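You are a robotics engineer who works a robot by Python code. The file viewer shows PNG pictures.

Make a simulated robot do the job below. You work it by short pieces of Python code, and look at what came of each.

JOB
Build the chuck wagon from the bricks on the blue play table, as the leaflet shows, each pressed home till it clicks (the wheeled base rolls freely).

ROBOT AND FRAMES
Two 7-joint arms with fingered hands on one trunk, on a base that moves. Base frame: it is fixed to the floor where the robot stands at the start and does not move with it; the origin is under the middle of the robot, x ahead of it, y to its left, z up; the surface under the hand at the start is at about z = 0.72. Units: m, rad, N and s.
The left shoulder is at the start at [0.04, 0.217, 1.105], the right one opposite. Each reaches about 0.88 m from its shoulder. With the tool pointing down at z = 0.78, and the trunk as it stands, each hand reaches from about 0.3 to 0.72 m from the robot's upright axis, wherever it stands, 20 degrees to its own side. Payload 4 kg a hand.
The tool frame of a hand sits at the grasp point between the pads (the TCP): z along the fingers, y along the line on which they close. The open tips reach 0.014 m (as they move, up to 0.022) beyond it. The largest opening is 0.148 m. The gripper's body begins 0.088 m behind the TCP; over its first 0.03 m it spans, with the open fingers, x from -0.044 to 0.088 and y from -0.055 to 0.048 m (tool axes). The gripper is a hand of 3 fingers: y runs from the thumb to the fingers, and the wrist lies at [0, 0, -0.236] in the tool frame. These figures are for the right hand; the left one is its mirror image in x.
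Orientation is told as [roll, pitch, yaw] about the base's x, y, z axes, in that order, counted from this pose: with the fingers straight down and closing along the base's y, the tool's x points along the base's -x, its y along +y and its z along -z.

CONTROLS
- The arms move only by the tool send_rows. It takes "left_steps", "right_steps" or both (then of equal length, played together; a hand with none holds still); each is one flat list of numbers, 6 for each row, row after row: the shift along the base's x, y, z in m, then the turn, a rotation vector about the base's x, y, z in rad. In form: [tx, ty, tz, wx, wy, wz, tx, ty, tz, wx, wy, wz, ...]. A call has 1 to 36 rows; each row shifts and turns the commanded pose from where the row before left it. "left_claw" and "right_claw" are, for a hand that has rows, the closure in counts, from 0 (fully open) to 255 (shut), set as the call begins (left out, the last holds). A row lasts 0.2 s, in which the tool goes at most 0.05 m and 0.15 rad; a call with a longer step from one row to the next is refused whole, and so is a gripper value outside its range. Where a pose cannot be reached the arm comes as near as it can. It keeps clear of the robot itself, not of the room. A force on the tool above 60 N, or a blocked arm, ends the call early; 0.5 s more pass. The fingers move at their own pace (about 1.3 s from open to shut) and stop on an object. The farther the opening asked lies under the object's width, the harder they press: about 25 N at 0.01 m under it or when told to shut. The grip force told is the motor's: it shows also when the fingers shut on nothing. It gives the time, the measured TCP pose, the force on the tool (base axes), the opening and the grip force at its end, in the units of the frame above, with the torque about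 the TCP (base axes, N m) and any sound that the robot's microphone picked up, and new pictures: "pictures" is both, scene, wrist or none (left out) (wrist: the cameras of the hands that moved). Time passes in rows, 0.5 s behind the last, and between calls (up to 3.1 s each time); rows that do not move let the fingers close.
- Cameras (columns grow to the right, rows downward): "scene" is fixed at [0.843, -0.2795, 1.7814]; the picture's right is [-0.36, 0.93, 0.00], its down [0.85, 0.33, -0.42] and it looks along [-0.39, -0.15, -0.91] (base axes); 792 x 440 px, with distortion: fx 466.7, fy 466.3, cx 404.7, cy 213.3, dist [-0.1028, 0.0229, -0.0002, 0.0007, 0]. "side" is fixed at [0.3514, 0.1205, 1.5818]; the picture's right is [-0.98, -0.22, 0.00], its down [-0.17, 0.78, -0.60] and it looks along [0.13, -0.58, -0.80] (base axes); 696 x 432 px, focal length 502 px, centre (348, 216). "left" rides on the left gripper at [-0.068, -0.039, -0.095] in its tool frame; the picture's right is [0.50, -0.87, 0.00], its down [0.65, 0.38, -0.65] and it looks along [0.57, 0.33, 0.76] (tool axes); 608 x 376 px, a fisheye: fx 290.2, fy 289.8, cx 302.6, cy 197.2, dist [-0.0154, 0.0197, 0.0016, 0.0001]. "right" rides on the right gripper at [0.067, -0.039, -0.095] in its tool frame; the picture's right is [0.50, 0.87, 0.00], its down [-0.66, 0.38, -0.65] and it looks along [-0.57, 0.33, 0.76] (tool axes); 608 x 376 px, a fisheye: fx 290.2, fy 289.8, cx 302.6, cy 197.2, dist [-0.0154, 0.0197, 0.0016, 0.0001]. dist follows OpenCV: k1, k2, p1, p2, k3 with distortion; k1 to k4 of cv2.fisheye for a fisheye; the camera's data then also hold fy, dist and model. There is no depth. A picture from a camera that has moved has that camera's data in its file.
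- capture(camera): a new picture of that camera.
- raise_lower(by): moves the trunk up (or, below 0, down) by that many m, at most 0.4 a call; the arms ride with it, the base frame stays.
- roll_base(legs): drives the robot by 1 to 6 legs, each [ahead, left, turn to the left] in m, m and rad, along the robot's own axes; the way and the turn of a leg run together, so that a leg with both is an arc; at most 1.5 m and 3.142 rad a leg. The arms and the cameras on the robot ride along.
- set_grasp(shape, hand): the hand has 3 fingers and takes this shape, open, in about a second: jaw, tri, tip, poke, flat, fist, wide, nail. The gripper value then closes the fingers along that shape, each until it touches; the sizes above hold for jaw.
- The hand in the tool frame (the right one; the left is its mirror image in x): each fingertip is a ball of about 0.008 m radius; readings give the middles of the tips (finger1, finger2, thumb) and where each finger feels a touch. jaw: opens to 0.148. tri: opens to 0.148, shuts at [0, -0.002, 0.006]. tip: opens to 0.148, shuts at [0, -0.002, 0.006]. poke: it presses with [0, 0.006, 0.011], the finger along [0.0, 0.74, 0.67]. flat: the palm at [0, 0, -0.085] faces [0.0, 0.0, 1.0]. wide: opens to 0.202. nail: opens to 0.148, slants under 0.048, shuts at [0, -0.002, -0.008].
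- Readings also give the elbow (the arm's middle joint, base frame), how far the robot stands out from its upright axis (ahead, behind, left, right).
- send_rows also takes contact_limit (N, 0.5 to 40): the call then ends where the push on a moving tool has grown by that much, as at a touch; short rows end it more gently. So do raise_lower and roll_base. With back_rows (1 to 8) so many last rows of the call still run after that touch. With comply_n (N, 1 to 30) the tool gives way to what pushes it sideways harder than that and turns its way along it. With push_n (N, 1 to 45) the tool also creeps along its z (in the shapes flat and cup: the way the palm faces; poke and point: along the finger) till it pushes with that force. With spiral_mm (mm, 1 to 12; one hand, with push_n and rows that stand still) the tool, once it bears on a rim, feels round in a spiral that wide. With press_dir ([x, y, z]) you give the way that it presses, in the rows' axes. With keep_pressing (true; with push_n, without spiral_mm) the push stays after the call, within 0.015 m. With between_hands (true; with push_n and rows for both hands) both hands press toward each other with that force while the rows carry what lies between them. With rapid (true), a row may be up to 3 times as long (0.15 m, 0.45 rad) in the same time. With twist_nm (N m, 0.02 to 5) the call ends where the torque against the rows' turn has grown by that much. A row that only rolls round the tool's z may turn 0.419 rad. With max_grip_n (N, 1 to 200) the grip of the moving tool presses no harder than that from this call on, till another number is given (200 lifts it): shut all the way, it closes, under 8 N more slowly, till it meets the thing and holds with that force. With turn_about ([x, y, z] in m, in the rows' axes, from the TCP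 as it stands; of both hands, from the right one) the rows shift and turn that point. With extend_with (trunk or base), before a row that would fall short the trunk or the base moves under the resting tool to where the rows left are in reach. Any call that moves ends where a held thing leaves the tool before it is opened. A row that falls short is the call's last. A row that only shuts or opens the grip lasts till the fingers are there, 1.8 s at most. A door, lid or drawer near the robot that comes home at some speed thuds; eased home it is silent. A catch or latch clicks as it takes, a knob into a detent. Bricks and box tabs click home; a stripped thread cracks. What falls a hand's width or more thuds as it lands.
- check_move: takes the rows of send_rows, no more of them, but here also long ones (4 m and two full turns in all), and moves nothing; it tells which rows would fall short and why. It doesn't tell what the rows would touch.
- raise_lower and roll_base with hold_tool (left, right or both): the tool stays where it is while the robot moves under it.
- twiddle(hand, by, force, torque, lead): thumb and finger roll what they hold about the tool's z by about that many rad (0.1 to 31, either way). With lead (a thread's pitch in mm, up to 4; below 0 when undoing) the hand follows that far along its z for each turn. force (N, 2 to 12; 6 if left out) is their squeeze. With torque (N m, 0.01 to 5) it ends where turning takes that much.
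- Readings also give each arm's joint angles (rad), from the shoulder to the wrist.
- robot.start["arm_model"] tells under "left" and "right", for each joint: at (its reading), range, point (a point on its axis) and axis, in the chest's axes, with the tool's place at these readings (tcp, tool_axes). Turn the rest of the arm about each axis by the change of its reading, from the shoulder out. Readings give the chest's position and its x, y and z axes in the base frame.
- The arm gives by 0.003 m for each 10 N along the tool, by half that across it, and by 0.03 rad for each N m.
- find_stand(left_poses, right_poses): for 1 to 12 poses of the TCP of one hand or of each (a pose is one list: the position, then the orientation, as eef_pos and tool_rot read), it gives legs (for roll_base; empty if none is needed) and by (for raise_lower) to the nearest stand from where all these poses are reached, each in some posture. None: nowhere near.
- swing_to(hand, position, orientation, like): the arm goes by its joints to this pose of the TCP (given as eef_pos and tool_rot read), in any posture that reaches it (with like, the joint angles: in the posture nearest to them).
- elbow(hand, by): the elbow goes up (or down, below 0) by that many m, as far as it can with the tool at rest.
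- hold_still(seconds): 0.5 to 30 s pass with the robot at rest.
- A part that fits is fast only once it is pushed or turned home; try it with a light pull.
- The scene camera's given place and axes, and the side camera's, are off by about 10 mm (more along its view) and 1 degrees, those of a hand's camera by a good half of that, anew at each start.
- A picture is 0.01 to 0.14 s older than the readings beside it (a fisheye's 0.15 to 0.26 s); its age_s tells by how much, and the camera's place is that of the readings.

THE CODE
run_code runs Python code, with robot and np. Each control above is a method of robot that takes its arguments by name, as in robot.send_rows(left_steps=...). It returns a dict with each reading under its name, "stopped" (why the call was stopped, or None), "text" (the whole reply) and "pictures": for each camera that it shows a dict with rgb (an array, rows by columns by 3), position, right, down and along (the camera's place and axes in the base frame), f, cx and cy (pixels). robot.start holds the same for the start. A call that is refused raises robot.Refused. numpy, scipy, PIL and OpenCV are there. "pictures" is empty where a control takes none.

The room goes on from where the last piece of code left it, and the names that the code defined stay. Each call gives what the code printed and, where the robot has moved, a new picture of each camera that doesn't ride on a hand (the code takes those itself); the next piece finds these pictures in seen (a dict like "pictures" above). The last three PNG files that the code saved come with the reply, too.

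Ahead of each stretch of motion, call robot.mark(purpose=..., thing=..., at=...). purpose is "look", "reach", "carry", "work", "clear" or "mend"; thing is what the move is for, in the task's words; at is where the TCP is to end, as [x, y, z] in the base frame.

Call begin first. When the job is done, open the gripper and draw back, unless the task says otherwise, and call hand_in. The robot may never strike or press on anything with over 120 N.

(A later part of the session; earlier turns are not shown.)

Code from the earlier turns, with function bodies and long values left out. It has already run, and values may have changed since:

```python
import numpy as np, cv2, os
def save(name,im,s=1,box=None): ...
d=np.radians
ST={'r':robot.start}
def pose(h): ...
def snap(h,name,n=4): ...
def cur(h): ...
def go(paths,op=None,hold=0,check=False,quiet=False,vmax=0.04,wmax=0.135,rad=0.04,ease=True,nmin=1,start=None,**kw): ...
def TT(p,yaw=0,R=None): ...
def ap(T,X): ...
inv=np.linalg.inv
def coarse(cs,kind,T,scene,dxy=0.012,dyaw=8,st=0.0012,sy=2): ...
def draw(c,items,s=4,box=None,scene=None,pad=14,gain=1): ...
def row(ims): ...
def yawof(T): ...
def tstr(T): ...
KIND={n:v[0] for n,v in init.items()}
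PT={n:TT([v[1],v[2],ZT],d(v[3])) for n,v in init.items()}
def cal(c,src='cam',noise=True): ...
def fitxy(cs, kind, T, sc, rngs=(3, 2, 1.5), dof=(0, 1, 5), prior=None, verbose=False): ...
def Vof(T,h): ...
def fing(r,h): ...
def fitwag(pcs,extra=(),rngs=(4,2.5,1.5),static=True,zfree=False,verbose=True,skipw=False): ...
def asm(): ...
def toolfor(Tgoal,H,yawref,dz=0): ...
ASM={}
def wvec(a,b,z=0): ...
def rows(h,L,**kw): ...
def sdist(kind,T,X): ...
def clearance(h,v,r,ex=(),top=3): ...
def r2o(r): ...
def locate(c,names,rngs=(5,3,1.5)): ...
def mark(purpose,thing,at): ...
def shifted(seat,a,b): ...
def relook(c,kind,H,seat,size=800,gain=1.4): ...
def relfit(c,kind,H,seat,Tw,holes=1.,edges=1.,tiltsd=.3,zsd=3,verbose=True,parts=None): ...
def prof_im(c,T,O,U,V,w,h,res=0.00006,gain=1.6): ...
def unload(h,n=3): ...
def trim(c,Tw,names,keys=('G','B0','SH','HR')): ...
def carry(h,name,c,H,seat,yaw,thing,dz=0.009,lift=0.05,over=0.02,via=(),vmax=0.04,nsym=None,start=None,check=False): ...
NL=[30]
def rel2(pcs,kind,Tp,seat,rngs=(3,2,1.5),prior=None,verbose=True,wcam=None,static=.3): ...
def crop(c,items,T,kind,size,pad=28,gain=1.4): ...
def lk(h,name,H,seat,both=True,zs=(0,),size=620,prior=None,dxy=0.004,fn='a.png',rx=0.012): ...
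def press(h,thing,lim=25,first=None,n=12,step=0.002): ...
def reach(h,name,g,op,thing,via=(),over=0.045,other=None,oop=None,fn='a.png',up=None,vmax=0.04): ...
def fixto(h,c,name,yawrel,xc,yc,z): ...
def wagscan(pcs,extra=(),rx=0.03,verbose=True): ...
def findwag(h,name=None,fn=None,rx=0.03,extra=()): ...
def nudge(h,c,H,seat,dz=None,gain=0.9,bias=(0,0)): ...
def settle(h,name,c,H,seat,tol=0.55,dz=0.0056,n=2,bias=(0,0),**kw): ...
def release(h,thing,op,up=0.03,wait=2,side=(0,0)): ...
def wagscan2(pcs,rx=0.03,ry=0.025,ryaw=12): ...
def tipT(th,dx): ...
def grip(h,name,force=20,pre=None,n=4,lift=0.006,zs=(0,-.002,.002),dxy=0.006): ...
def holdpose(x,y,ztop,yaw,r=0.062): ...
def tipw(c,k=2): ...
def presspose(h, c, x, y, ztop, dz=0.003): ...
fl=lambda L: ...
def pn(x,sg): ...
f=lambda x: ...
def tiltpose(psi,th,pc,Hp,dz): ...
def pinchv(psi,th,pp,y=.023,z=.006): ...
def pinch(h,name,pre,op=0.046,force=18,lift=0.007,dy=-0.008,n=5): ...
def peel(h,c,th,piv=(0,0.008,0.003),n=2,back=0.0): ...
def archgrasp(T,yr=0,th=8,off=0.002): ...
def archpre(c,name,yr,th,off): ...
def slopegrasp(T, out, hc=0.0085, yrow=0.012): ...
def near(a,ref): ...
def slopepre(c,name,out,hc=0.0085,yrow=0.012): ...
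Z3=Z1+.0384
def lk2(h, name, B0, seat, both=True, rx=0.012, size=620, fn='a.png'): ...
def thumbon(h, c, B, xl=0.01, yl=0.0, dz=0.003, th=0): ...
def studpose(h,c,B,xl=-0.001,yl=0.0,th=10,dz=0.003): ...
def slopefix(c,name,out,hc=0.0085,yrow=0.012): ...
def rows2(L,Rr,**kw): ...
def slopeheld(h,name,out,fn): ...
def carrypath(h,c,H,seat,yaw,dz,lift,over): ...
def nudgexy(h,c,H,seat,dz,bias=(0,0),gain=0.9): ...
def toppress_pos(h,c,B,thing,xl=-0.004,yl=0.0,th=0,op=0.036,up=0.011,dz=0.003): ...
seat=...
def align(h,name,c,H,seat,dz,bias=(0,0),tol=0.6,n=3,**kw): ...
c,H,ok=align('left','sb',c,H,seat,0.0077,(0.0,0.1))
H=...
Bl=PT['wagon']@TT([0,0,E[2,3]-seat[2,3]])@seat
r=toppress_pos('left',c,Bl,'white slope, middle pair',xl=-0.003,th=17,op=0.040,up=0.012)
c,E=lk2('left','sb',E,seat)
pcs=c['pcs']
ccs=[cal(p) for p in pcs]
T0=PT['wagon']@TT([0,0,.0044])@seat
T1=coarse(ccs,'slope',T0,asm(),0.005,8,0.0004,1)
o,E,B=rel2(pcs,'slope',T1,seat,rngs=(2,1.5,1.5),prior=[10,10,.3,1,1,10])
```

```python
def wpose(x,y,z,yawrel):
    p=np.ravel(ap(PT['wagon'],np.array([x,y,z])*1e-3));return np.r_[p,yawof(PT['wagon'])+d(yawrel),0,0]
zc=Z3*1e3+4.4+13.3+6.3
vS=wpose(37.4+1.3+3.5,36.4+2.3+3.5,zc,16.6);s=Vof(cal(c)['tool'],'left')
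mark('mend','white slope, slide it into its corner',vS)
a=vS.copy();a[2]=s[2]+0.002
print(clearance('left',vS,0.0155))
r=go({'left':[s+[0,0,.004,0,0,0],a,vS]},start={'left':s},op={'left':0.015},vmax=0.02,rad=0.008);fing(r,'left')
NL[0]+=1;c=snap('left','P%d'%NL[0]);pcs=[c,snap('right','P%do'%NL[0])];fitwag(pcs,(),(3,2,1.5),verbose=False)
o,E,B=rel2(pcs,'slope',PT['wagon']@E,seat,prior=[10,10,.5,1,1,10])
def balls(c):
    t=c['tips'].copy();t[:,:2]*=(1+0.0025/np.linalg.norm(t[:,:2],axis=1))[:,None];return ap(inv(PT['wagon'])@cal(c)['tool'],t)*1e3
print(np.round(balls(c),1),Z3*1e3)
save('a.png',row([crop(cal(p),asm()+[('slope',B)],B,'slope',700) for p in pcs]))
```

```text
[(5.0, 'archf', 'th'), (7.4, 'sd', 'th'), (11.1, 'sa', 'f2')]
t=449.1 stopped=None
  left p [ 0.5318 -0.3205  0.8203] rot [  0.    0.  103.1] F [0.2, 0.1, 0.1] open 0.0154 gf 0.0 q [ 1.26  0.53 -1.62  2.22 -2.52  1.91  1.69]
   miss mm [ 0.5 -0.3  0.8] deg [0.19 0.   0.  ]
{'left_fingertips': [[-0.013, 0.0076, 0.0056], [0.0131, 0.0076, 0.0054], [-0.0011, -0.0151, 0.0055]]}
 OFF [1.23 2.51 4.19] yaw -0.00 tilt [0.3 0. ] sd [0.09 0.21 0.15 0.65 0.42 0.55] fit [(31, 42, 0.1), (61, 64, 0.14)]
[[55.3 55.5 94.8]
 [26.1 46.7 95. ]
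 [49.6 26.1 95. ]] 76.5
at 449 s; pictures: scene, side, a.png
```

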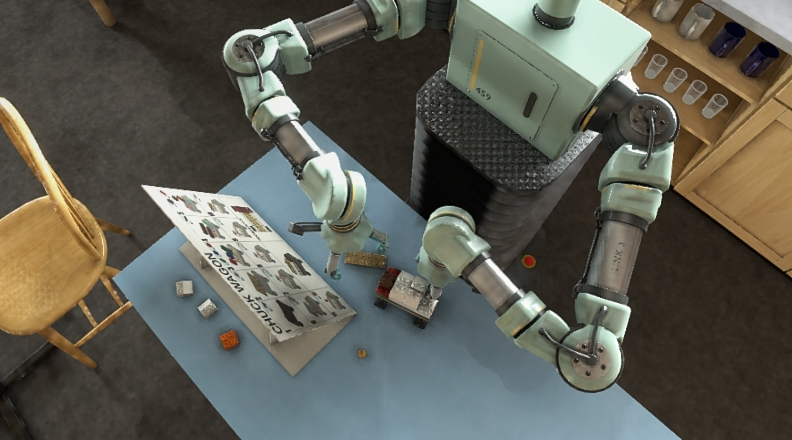

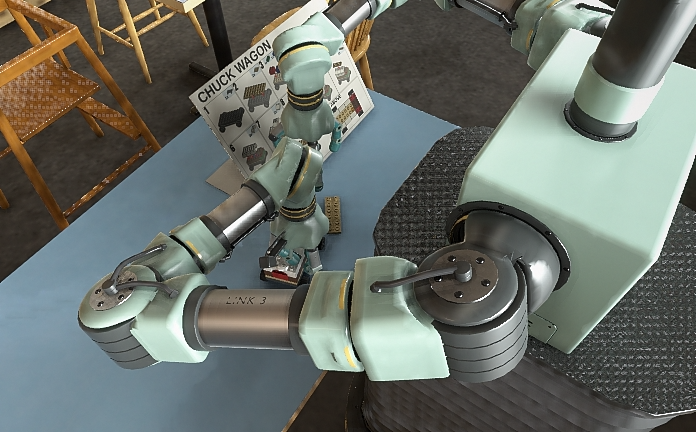

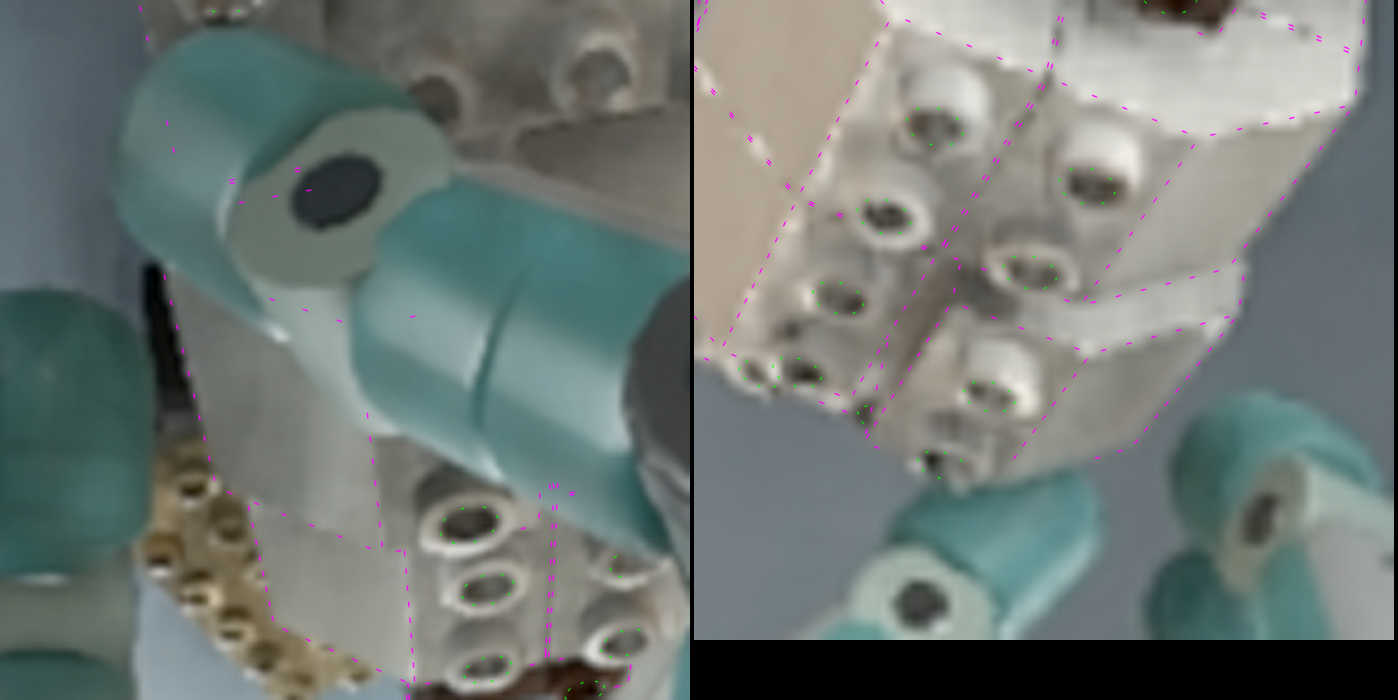

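```python
r=rows('left',[wvec(-3.5,-2.5,-0.7),wvec(-2,-1.7,-0.3),wvec(-1.5,-1.3,0),wvec(-1.2,-1.2,0),wvec(-0.9,-0.9,0)]);fing(r,'left')
c,E=lk2('left','sb',TT([0,0,.004])@seat,seat,rx=0.008,size=700);print(np.round(balls(c),1))
```

```text
t=450.5 stopped=None
  left p [ 0.5399 -0.3295  0.8194] rot [  0.    0.1 103. ] F [1.1, -0.1, -0.4] open 0.0154 gf 0.1 q [ 1.27  0.52 -1.61  2.17 -2.51  1.9   1.66]
{'left_fingertips': [[-0.013, 0.0076, 0.0056], [0.0131, 0.0076, 0.0054], [-0.0011, -0.0151, 0.0055]]}
 wagon [ 570.4 -366.4  719. ] yaw 86.3 tilt [0. 0.] moved [-1.4 -0. ]
 OFF [-0.44  1.31  4.12] yaw -0.69 tilt [0.  0.2] sd [0.12 0.22 0.17 0.79 0.58 0.55] fit [(30, 39, 0.17), (47, 51, 0.14)]
 tips in part frame [array([ 28.8, -29.9,  13.7]), array([21. , -5. , 13.8]), array([  3.6, -25.4,  13.7])]
[[47.5 47.6 94.2]
 [18.4 38.9 94.3]
 [41.9 18.3 94.3]]
at 451 s; pictures: scene, side, a.png
```

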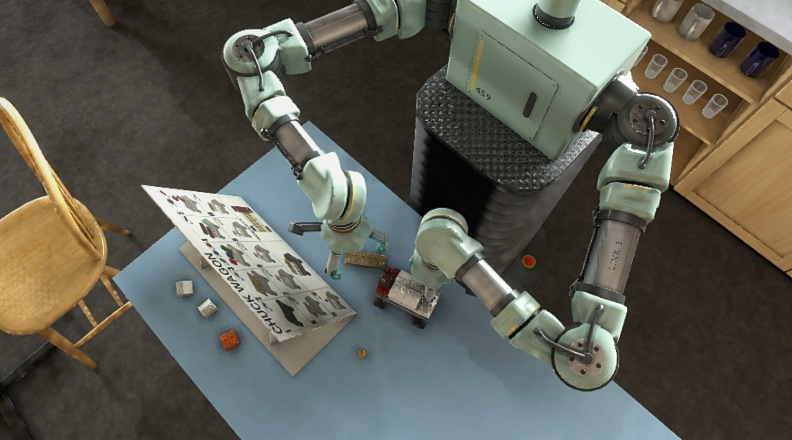

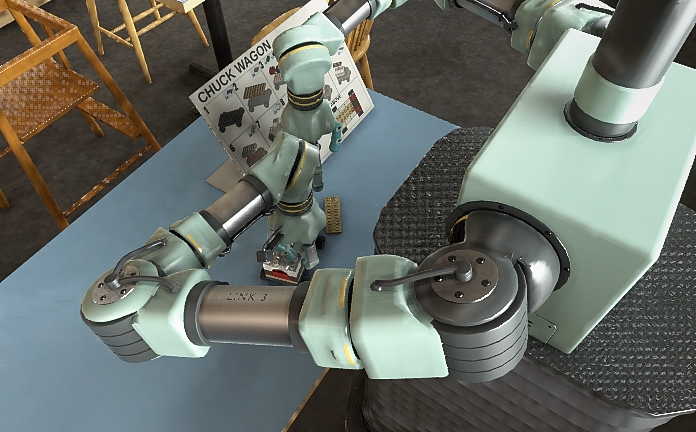

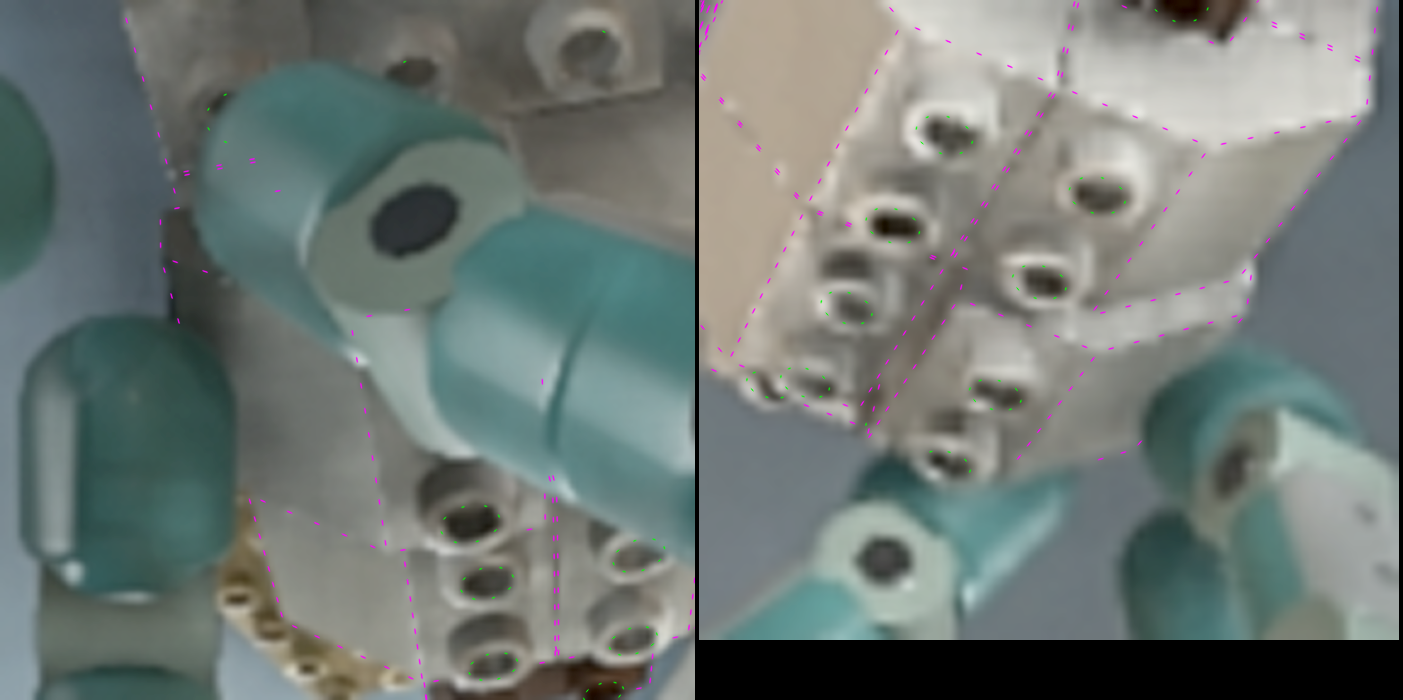

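```python
r=rows('left',[wvec(-0.2,-1.2,-0.2),wvec(-0.1,-1.0,-0.2)]);fing(r,'left')
c,E=lk2('left','sb',TT([0,0,.004])@seat,seat,rx=0.008,size=700);print(np.round(balls(c),1))
```

```text
t=451.4 stopped=None
  left p [ 0.5414 -0.3304  0.8199] rot [  0.1   0.  103. ] F [-0.6, 0.6, 1.2] open 0.0155 gf 0.0 q [ 1.27  0.52 -1.61  2.17 -2.51  1.9   1.66]
{'left_fingertips': [[-0.013, 0.0076, 0.0056], [0.0131, 0.0076, 0.0054], [-0.0011, -0.0151, 0.0055]], 'left_touch': [None, [0.0145, 0.0032, 0.0129], None]}
 wagon [ 570.4 -367.4  719. ] yaw 86.3 tilt [0. 0.] moved [-1. -0.]
 OFF [ 0.22 -0.19  4.09] yaw -1.12 tilt [-1.   4.1] sd [0.14 0.26 0.19 0.99 0.62 0.76] fit [(28, 44, 0.18), (46, 53, 0.13)]
 tips in part frame [array([ 27.8, -29.6,  14.4]), array([19.8, -4.8, 14.5]), array([  2.6, -25.2,  12.8])]
[[47.9 45.8 93.6]
 [18.7 37.1 93.7]
 [42.2 16.5 93.7]]
at 452 s; pictures: scene, side, a.png
```

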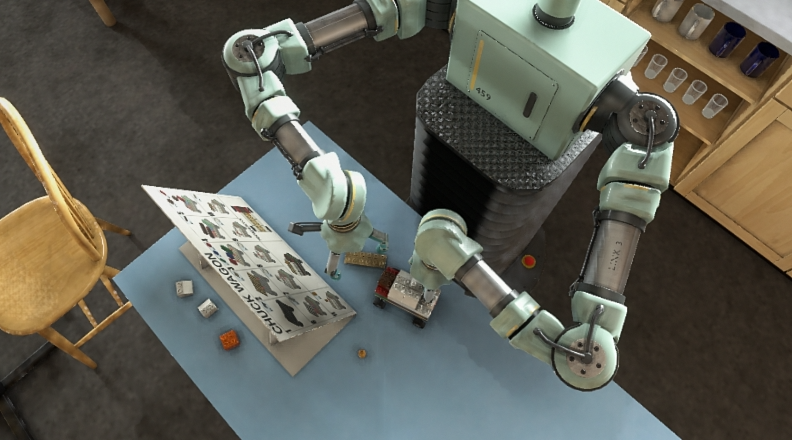

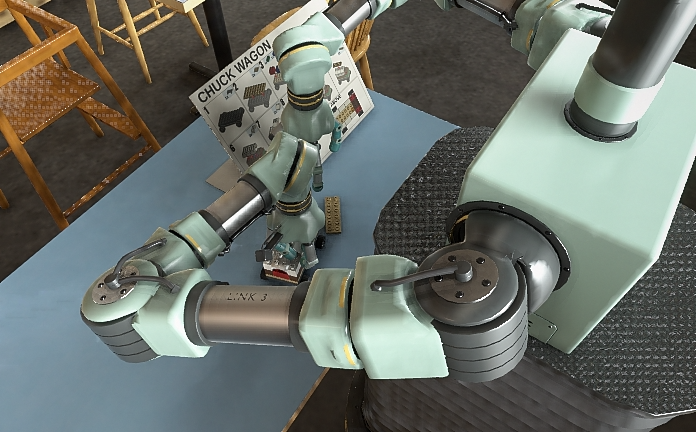

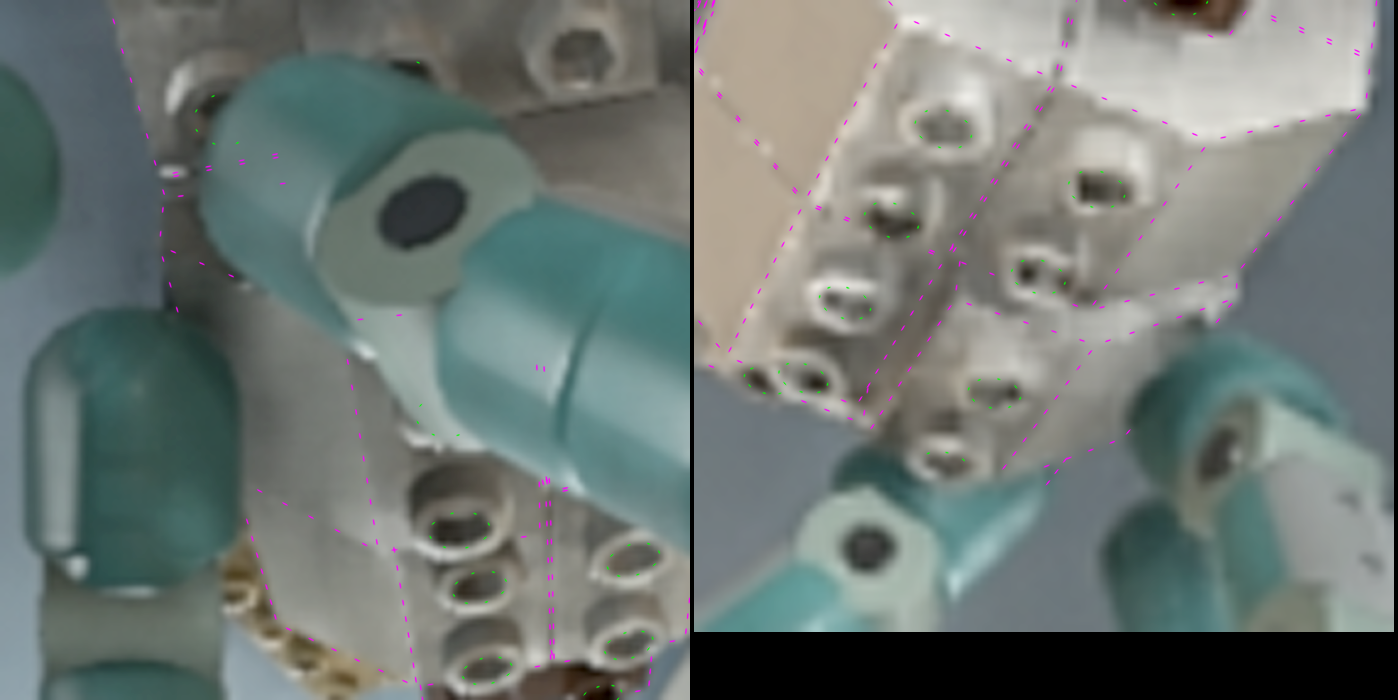

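```python
import inspect
print(tstr(seat), tstr(PT['wagon']))
print(cur('left'),cur('right'))
print(list(ASM), list(PT), KIND)
c,E=lk2('left','sb',TT([0,0,0.004])@seat,seat) if 'sb' in KIND else (None,None)
print(balls(c))
```

```text
[16.  16.  76.5] yaw 90.0 tilt [0. 0.] [ 570.4 -367.4  719. ] yaw 86.3 tilt [0. 0.]
[ 0.5414     -0.3304      0.8199      1.798      -0.00022525  0.0009743 ] [ 0.5623     -0.4978      0.8789      1.502995    0.00485302 -0.00233414]
['plateR', 'plateL', 'red', 'blue', 'green', 'n16', 'f16', 'rplate', 'brown', 'archn', 'archm', 'archf', 'sa', 'sc', 'sd'] ['p26', 'wagon', 'cone'] {'plateL': 'p44', 'plateR': 'p44', 'green': 'b24', 'blue': 'b22', 'red': 'b22', 'rplate': 'p24', 'p26': 'p26', 'n16': 'b16', 'f16': 'b16', 'brown': 'b22', 'archn': 'arch', 'archm': 'arch', 'archf': 'arch', 'sa': 'slope', 'sb': 'slope', 'wagon': 'wagon', 'cone': 'cone', 'sd': 'slope', 'sc': 'slope', '_t': 'slope'}
 wagon [ 570.4 -367.4  719. ] yaw 86.3 tilt [0. 0.] moved [0. 0.]
 OFF [ 0.24 -0.2   4.08] yaw -1.33 tilt [-0.8  4. ] sd [0.14 0.25 0.18 0.98 0.62 0.74] fit [(29, 45, 0.16), (48, 54, 0.11)]
 tips in part frame [array([ 27.9, -29.5,  14.5]), array([19.9, -4.7, 14.4]), array([  2.7, -25.2,  12.9])]
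[[47.85766049 45.84366364 93.54666939]
 [18.71785263 37.10802573 93.68026817]
 [42.15533934 16.51935446 93.65934178]]
at 452 s; pictures: a.png
```

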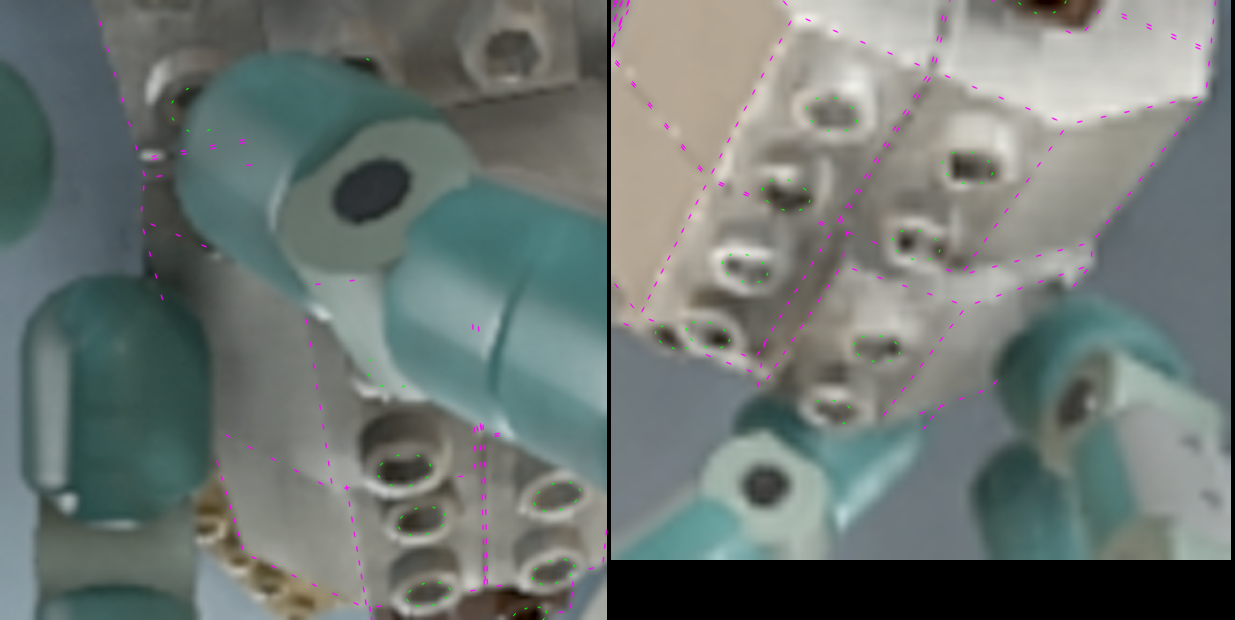

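```python
B=PT['wagon']@c['E']
print(tstr(c['E']))
s=Vof(cal(c)['tool'],'left')
p=np.ravel(ap(B,np.array([-0.003,0,.0235])))+[0,0,0.0105+0.003]
v=pinchv(np.degrees(yawof(PT['wagon'])),17,p,y=0.0050,z=0.0065)
print(s,v)
mark('work','white slope',v)
o=wvec(2.5,2.5,0)
r=rows('left',[o+[0,0,0.001],o*0.3+[0,0,0.011],[0,0,0.014]])
s1=s.copy();s1[:3]+=o*1.3+[0,0,0.026]
r=go({'left':[v+[0,0,0.003,0,0,0],v]},start={'left':s1},op={'left':0},nmin=5,hold=1,vmax=0.012,max_grip_n=15)
c,E=lk2('left','sb',c['E'],seat);print(balls(c))
```

```text
[16.2 15.8 80.6] yaw 88.7 tilt [-0.8  4. ]
[ 0.53976073 -0.32944638  0.81812795  1.79769827  0.00249254 -0.00109141] [ 0.55988715 -0.35080365  0.84440254  1.50666772 -0.0190143  -0.29609608]
t=452.6 stopped=None
  left p [ 0.5388 -0.3281  0.8457] rot [  0.    0.1 103.1] F [0.1, -0.5, -0.2] open 0.0154 gf 0.1 q [ 1.32  0.52 -1.58  2.21 -2.47  1.94  1.66]
t=454.2 stopped=None
  left p [ 0.5623 -0.3522  0.8436] rot [-16.8   0.3  86.4] F [0.2, -0.9, 0.1] open 0.0001 gf 15.8 q [ 1.47  0.39 -1.82  2.26 -2.7   1.94  1.62]
   miss mm [ 2.4 -1.4 -0.8] deg [ 0.13 -0.3   0.23]
 wagon [ 570.4 -367.2  719. ] yaw 86.3 tilt [0. 0.] moved [0.2 0. ]
 OFF [ 0.17 -0.12  4.16] yaw -0.43 tilt [-1.1  4.1] sd [0.17 0.19 0.37 0.82 0.69 0.53] fit [(29, 35, 0.12), (33, 36, 0.09)]
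 tips in part frame [array([-6. , -5.7, 36.8]), array([-6.3,  5.8, 37.4]), array([-15.8,  -0.2,  39.2])]
[[ 23.25659011  13.76991424 117.52826929]
 [  7.5366051   13.52927455 117.97176573]
 [ 15.56199656   0.50524061 121.57143431]]
at 454 s; pictures: scene, side, a.png
```

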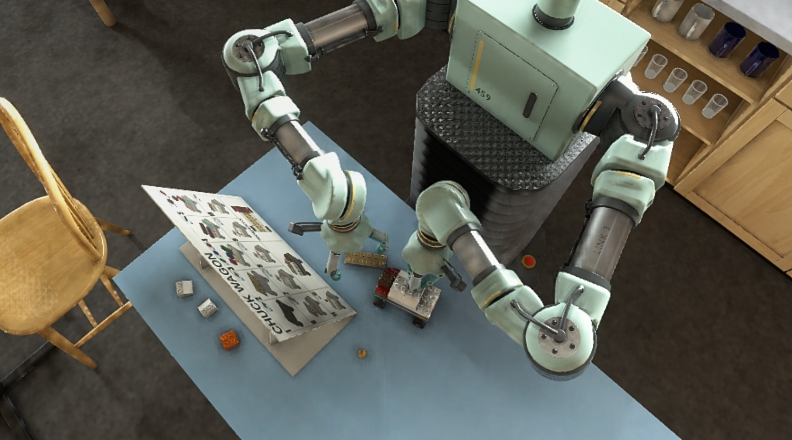

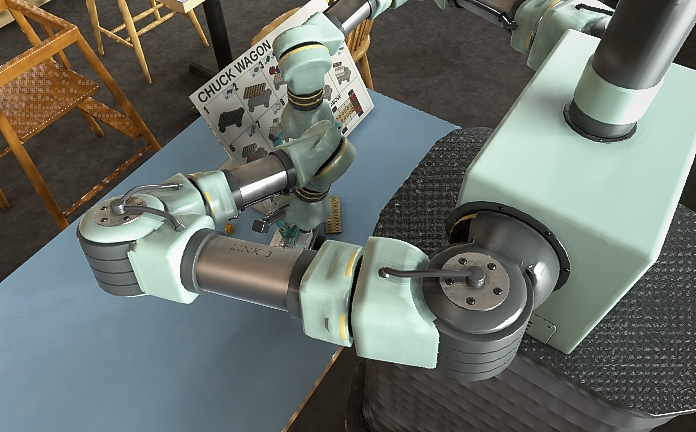

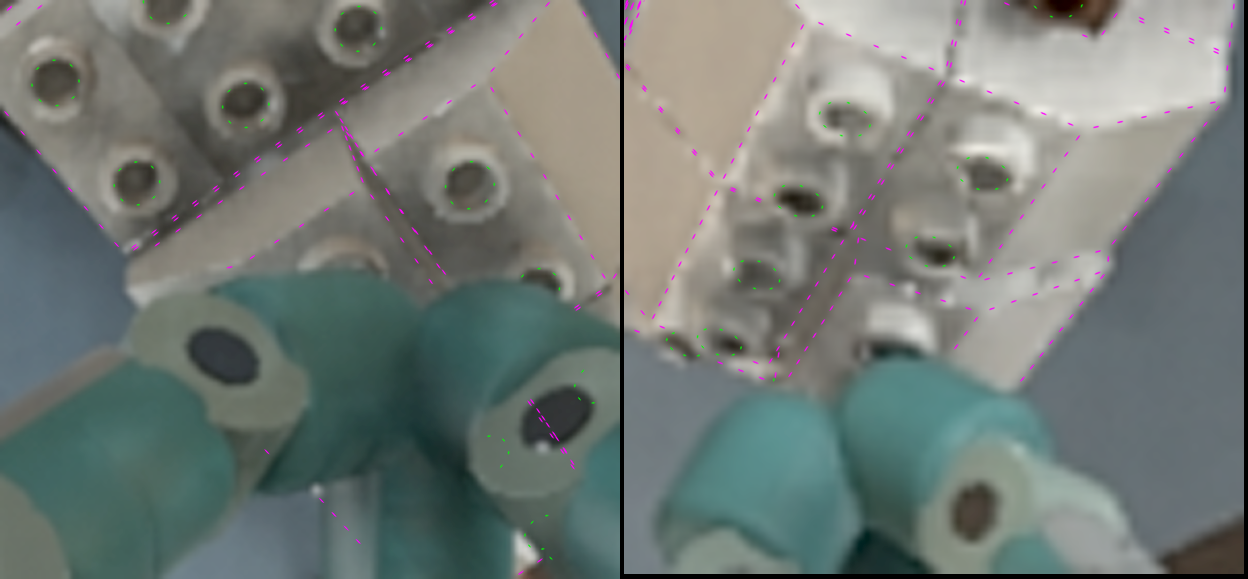

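```python
r=press('left','white slope',lim=28,n=8,step=0.002)
print(r['text'][-600:])
c,E=lk2('left','sb',seat,seat);print(balls(c))
```

```text
t=456.1 stopped=None
  left p [ 0.5618 -0.3525  0.8347] rot [-17.1   0.6  86.3] F [-2.4, 0.2, 14.8] open 0.0001 gf 14.7 q [ 1.48  0.37 -1.87  2.25 -2.69  1.87  1.67]
{'left_fingertips': [[-0.0054, 0.003, 0.0061], [0.0055, 0.0025, 0.0065], [-0.0002, -0.0062, 0.0065]]}
ight_opening: 0.0984
right_gripper_force: 0.0
right_shape: jaw
right_fingertips: [[0.0501, 0.0285, 0.006], [-0.0505, 0.029, 0.006], [-0.0001, -0.0577, 0.0061]]
right_joint angles: [1.564, 0.391, -1.723, 1.864, -2.145, 1.703, 0.646]
right_elbow: [0.4057, -0.7282, 1.1592]
left joints allow a turn about the tool's z of: [5.411, -1.571]
trunk travel left (down, up): [-0.34, 0.166]
robot x, y, heading: [0.1634, -0.2784, -0.378]
stands out: [0.532, 0.276, 0.393, 0.391]
chest position: [0.1703, -0.2814, 1.1668]
chest axes: [[0.9283, -0.3719, -0.0033], [0.3719, 0.9283, 0.0004], [0.0029, -0.0016, 1.0]]
 wagon [ 570.3 -369.2  719. ] yaw 86.3 tilt [0. 0.] moved [-2. -0.]
 OFF [ 0.47 -0.12  1.25] yaw -0.60 tilt [-1.7 -1.3] sd [0.34 0.26 0.51 0.95 1.68 0.96] fit [(17, 21, 0.08), (13, 21, 0.1)]
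 tips in part frame [array([-2.6, -5.7, 31.7]), array([-3.3,  5.2, 31.9]), array([-11.5,  -0.6,  34.4])]
[[ 23.36409202  13.71730223 109.15323409]
 [  8.00109969  12.96577211 109.08008275]
 [ 16.07150234   1.25908438 112.59873847]]
at 456 s; pictures: scene, side, a.png
```

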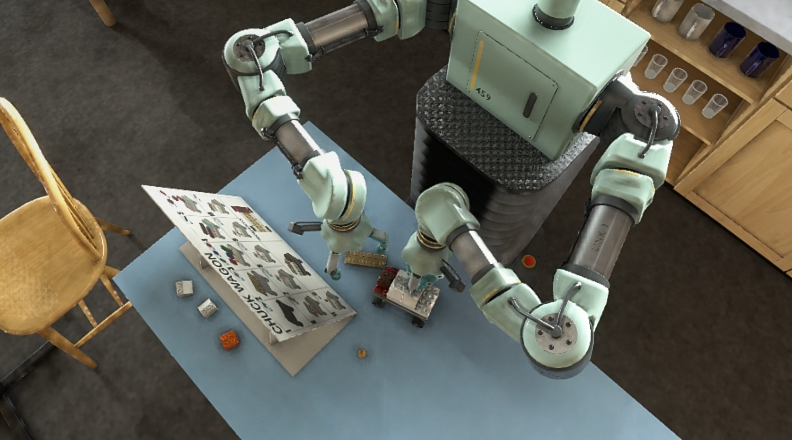

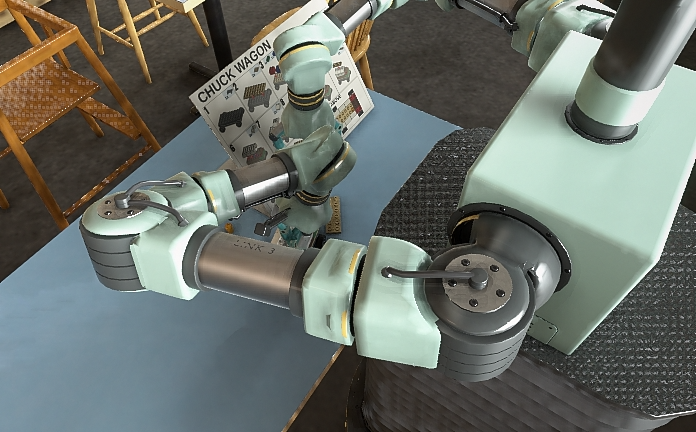

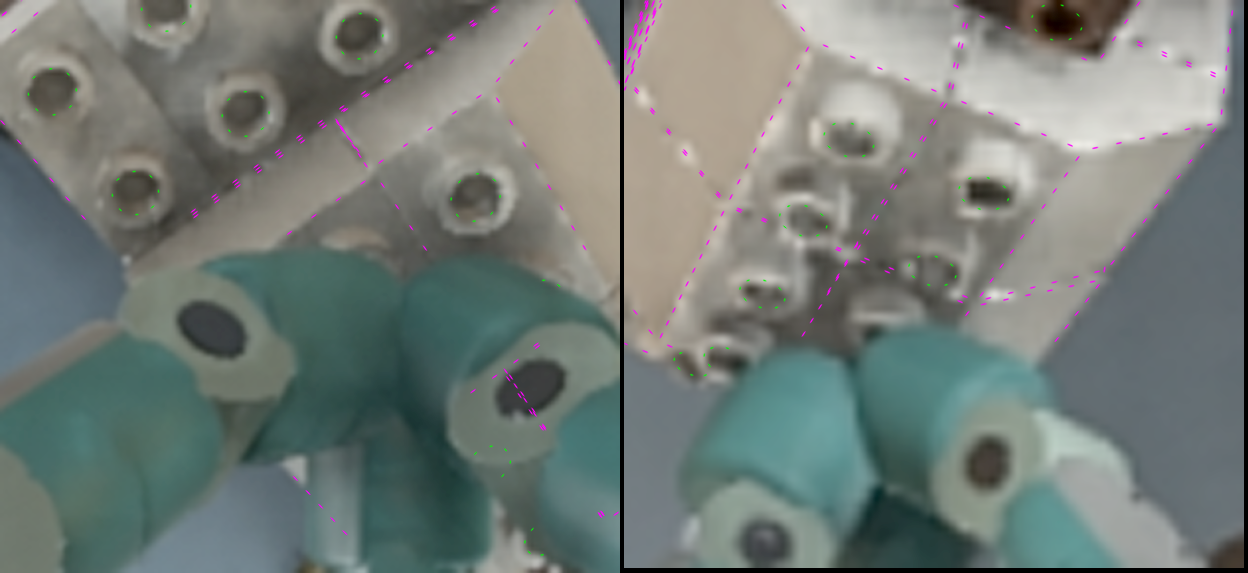

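```python
r=press('left','white slope',lim=16,n=4,step=0.002)
print([l for l in r['text'].split('\n') if 'heard' in l])
```

```text
t=457.2 stopped=None
  left p [ 0.5601 -0.3548  0.8344] rot [-17.3   0.9  86.3] F [-5.4, 0.0, 28.8] open 0.0001 gf 15.0 q [ 1.48  0.37 -1.88  2.25 -2.7   1.87  1.67]
{'left_fingertips': [[-0.0056, 0.0009, 0.0049], [0.0031, 0.0022, 0.0052], [0.0003, -0.0072, 0.007]], 'left_touch': [None, [0.0023, -0.0007, 0.0091], None]}
[]
at 457 s; pictures: scene, side
```

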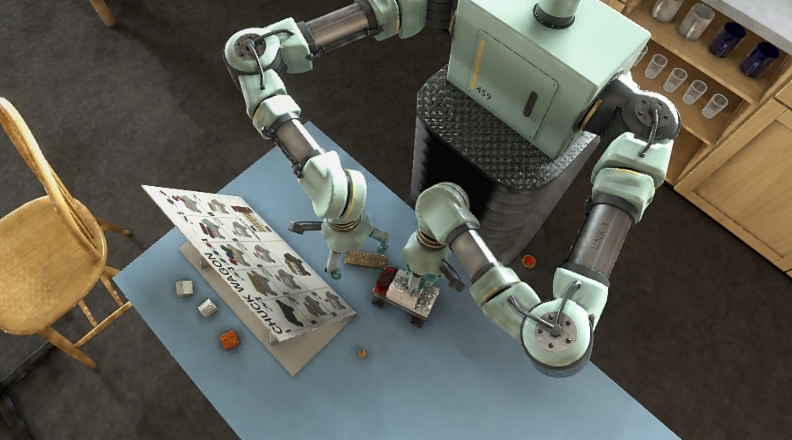

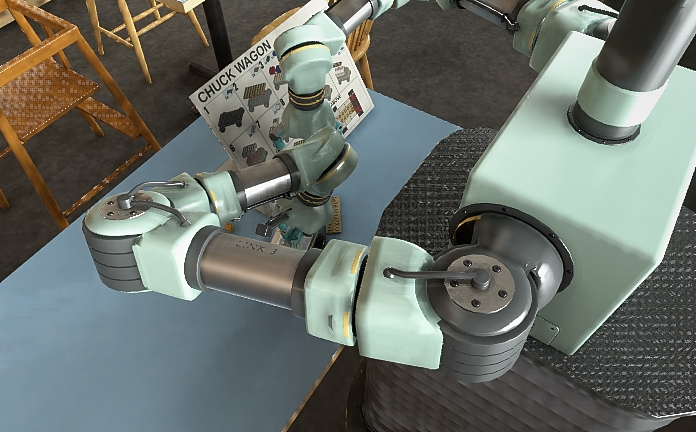

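```python
c,E=lk2('left','sb',seat,seat,size=700);print(balls(c))
save('b.png',row([crop(cal(p),[],PT['wagon']@seat,'slope',700) for p in c['pcs']]))
print(ST['r']['left_force'] if 'left_force' in ST['r'] else [k for k in ST['r']])
```

```text
wagon [ 570.1 -370.9  719. ] yaw 86.3 tilt [0. 0.] moved [-1.7  0.1]
 OFF [ 0.6  -0.16  0.74] yaw -1.66 tilt [-0.8 -0.9] sd [0.45 0.41 0.61 1.32 1.77 1.33] fit [(10, 17, 0.05), (18, 20, 0.1)]
 tips in part frame [array([-3.3, -5.5, 32.4]), array([-2.4,  3.3, 31.9]), array([-11.8,   0.2,  33.1])]
[[ 24.00066348  12.24767516 109.51827668]
 [ 10.78723563  14.42897477 108.68888391]
 [ 15.52172531   1.14164169 110.87285143]]
['stopped', 'text', 't', 'left_eef_pos', 'left_tool_rot', 'left_wrist_force', 'left_ft_torque', 'left_opening', 'left_gripper_force', 'left_shape', 'left_fingertips', 'left_touch', 'left_joint angles', 'left_elbow', 'right_eef_pos', 'right_tool_rot', 'right_wrist_force', 'right_ft_torque', 'right_opening', 'right_gripper_force', 'right_shape', 'right_fingertips', 'right_joint angles', 'right_elbow', "left joints allow a turn about the tool's z of", 'trunk travel left (down, up)', 'robot x, y, heading', 'stands out', 'chest position', 'chest axes', 'pictures']
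at 457 s; pictures: a.png, b.png
```

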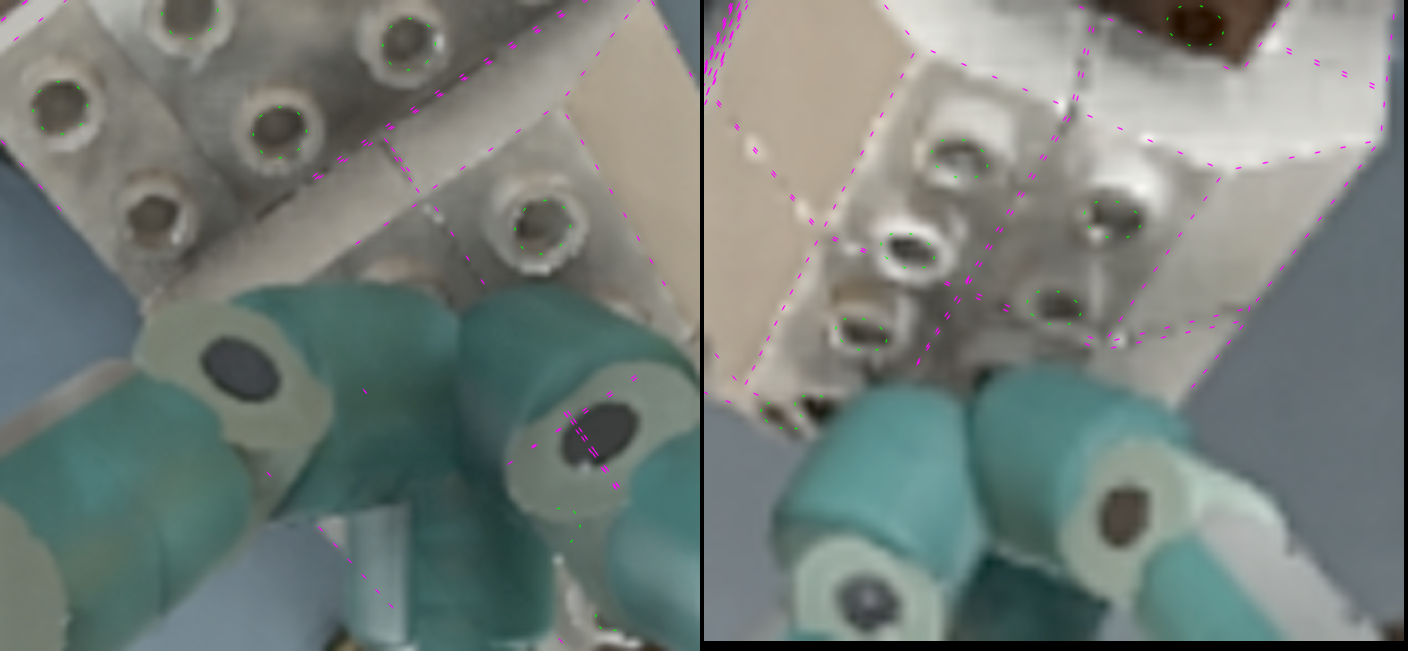

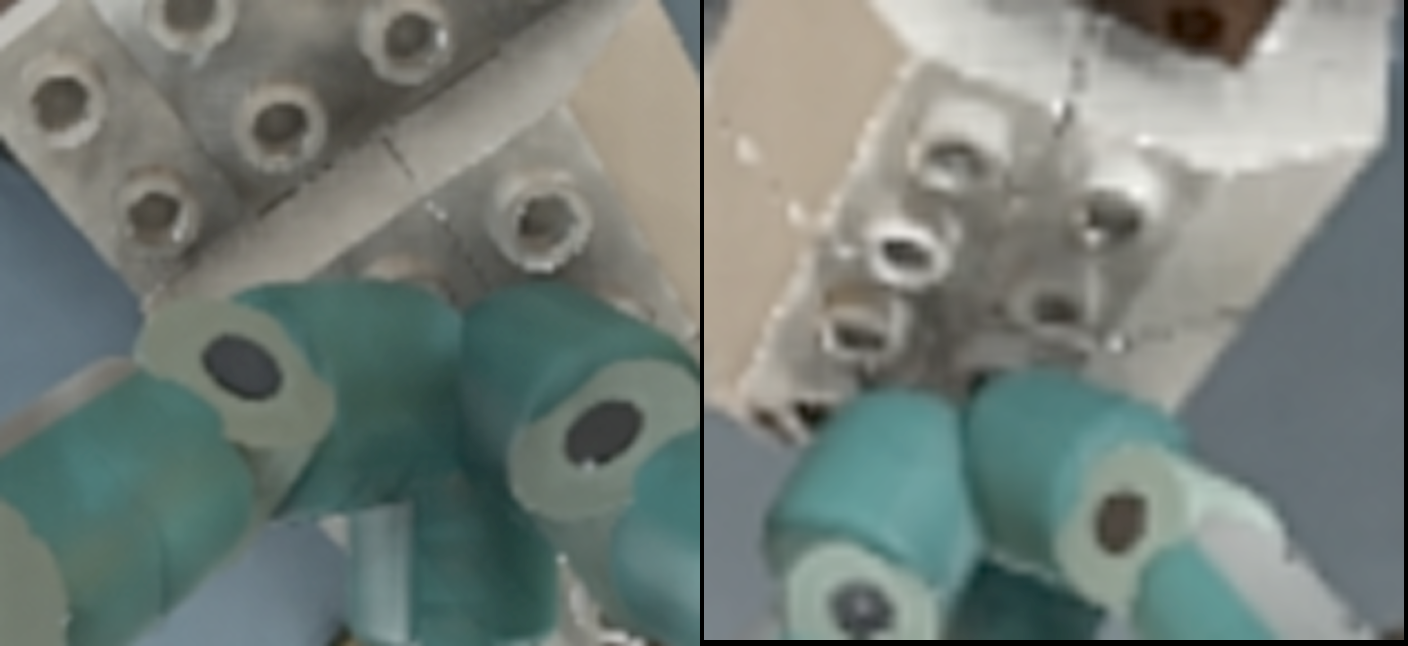

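```python
r=rows('left',[wvec(0,0.8,-0.7),wvec(0,0.8,-0.7),[0,0,-0.001]],contact_limit=12);fing(r,'left')
```

```text
t=458.2 stopped=None heard=click
  left p [ 0.5576 -0.3558  0.8327] rot [-17.4   1.   86.3] F [-4.1, 0.2, 32.4] open 0.0001 gf 14.9 q [ 1.48  0.37 -1.88  2.25 -2.71  1.87  1.68]
  >> ['heard: click']
{'left_fingertips': [[-0.0056, 0.0009, 0.0049], [0.0054, 0.0009, 0.0042], [-0.0005, -0.0078, 0.0067]], 'left_touch': [None, [0.0022, -0.0021, 0.0087], None]}
at 458 s; pictures: scene, side
```

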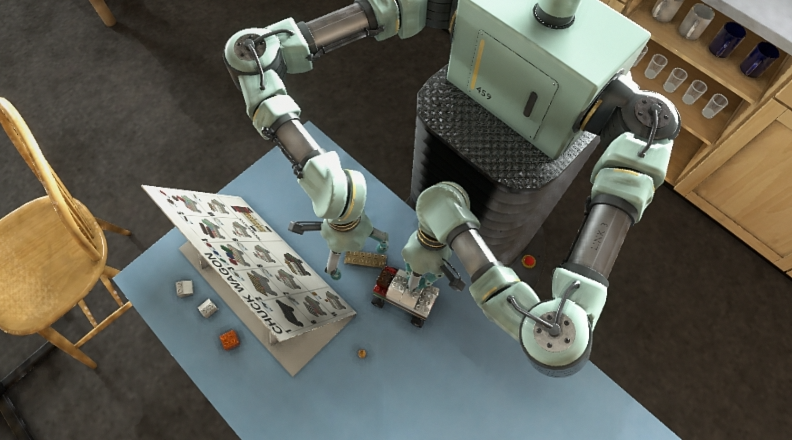

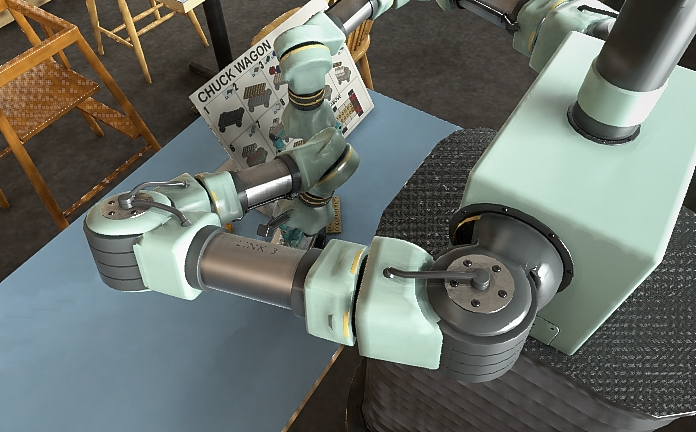

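```python
ASM['sb']=seat.copy()
mark('clear','white slope',pose('left')[0]+[0,0,0.04])
r=rows('left',[wvec(0,1.2,6),wvec(0,1.2,6),wvec(0,0.6,6),wvec(0,0,14),wvec(0,0,24)])
cs=snap('scene','S460',8)
save('a.png',cs,6,(140,255,270,365))
cl=snap('left','L460');cr=snap('right','R460')
save('b.png',np.hstack([cl['rgb'],cr['rgb']]))
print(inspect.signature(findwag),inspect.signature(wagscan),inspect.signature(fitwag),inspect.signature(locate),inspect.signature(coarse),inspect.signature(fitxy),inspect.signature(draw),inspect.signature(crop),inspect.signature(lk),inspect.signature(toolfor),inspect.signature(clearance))
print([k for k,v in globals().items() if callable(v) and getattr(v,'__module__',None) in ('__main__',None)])
```

```text
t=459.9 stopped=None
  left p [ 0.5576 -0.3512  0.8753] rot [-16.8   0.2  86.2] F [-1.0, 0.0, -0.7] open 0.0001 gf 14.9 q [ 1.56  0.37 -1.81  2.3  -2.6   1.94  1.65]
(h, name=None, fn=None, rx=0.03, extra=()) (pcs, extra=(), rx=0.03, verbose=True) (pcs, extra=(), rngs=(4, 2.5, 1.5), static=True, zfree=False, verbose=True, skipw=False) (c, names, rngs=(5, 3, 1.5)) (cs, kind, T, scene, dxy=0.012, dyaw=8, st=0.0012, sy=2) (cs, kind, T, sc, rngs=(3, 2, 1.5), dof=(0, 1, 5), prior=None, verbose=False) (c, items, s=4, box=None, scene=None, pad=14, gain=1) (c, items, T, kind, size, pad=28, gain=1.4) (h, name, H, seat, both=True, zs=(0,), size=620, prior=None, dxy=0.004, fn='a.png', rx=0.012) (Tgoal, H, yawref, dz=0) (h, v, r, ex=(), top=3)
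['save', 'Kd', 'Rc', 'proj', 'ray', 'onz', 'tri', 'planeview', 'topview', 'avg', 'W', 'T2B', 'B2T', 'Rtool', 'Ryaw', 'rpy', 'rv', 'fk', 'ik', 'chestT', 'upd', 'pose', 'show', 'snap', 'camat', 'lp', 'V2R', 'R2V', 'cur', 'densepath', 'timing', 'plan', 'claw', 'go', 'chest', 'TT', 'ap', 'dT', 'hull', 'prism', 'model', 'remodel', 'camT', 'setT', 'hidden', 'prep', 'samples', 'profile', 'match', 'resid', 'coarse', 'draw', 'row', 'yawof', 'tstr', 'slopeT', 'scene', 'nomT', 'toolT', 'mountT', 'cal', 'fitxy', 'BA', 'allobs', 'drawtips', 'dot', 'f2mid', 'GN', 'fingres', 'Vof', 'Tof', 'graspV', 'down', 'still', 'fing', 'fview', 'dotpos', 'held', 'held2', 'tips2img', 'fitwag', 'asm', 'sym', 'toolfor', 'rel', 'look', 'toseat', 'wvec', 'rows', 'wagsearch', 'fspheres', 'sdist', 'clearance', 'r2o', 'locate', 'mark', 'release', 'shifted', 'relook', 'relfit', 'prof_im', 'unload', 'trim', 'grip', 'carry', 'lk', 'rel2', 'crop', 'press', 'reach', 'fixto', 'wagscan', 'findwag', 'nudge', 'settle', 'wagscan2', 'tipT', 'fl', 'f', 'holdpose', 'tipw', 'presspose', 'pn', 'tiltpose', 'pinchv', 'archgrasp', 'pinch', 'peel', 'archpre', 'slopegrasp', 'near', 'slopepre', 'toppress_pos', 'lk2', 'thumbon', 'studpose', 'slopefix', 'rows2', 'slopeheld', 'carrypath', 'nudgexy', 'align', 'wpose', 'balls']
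at 460 s; pictures: scene, side, a.png, b.png
```

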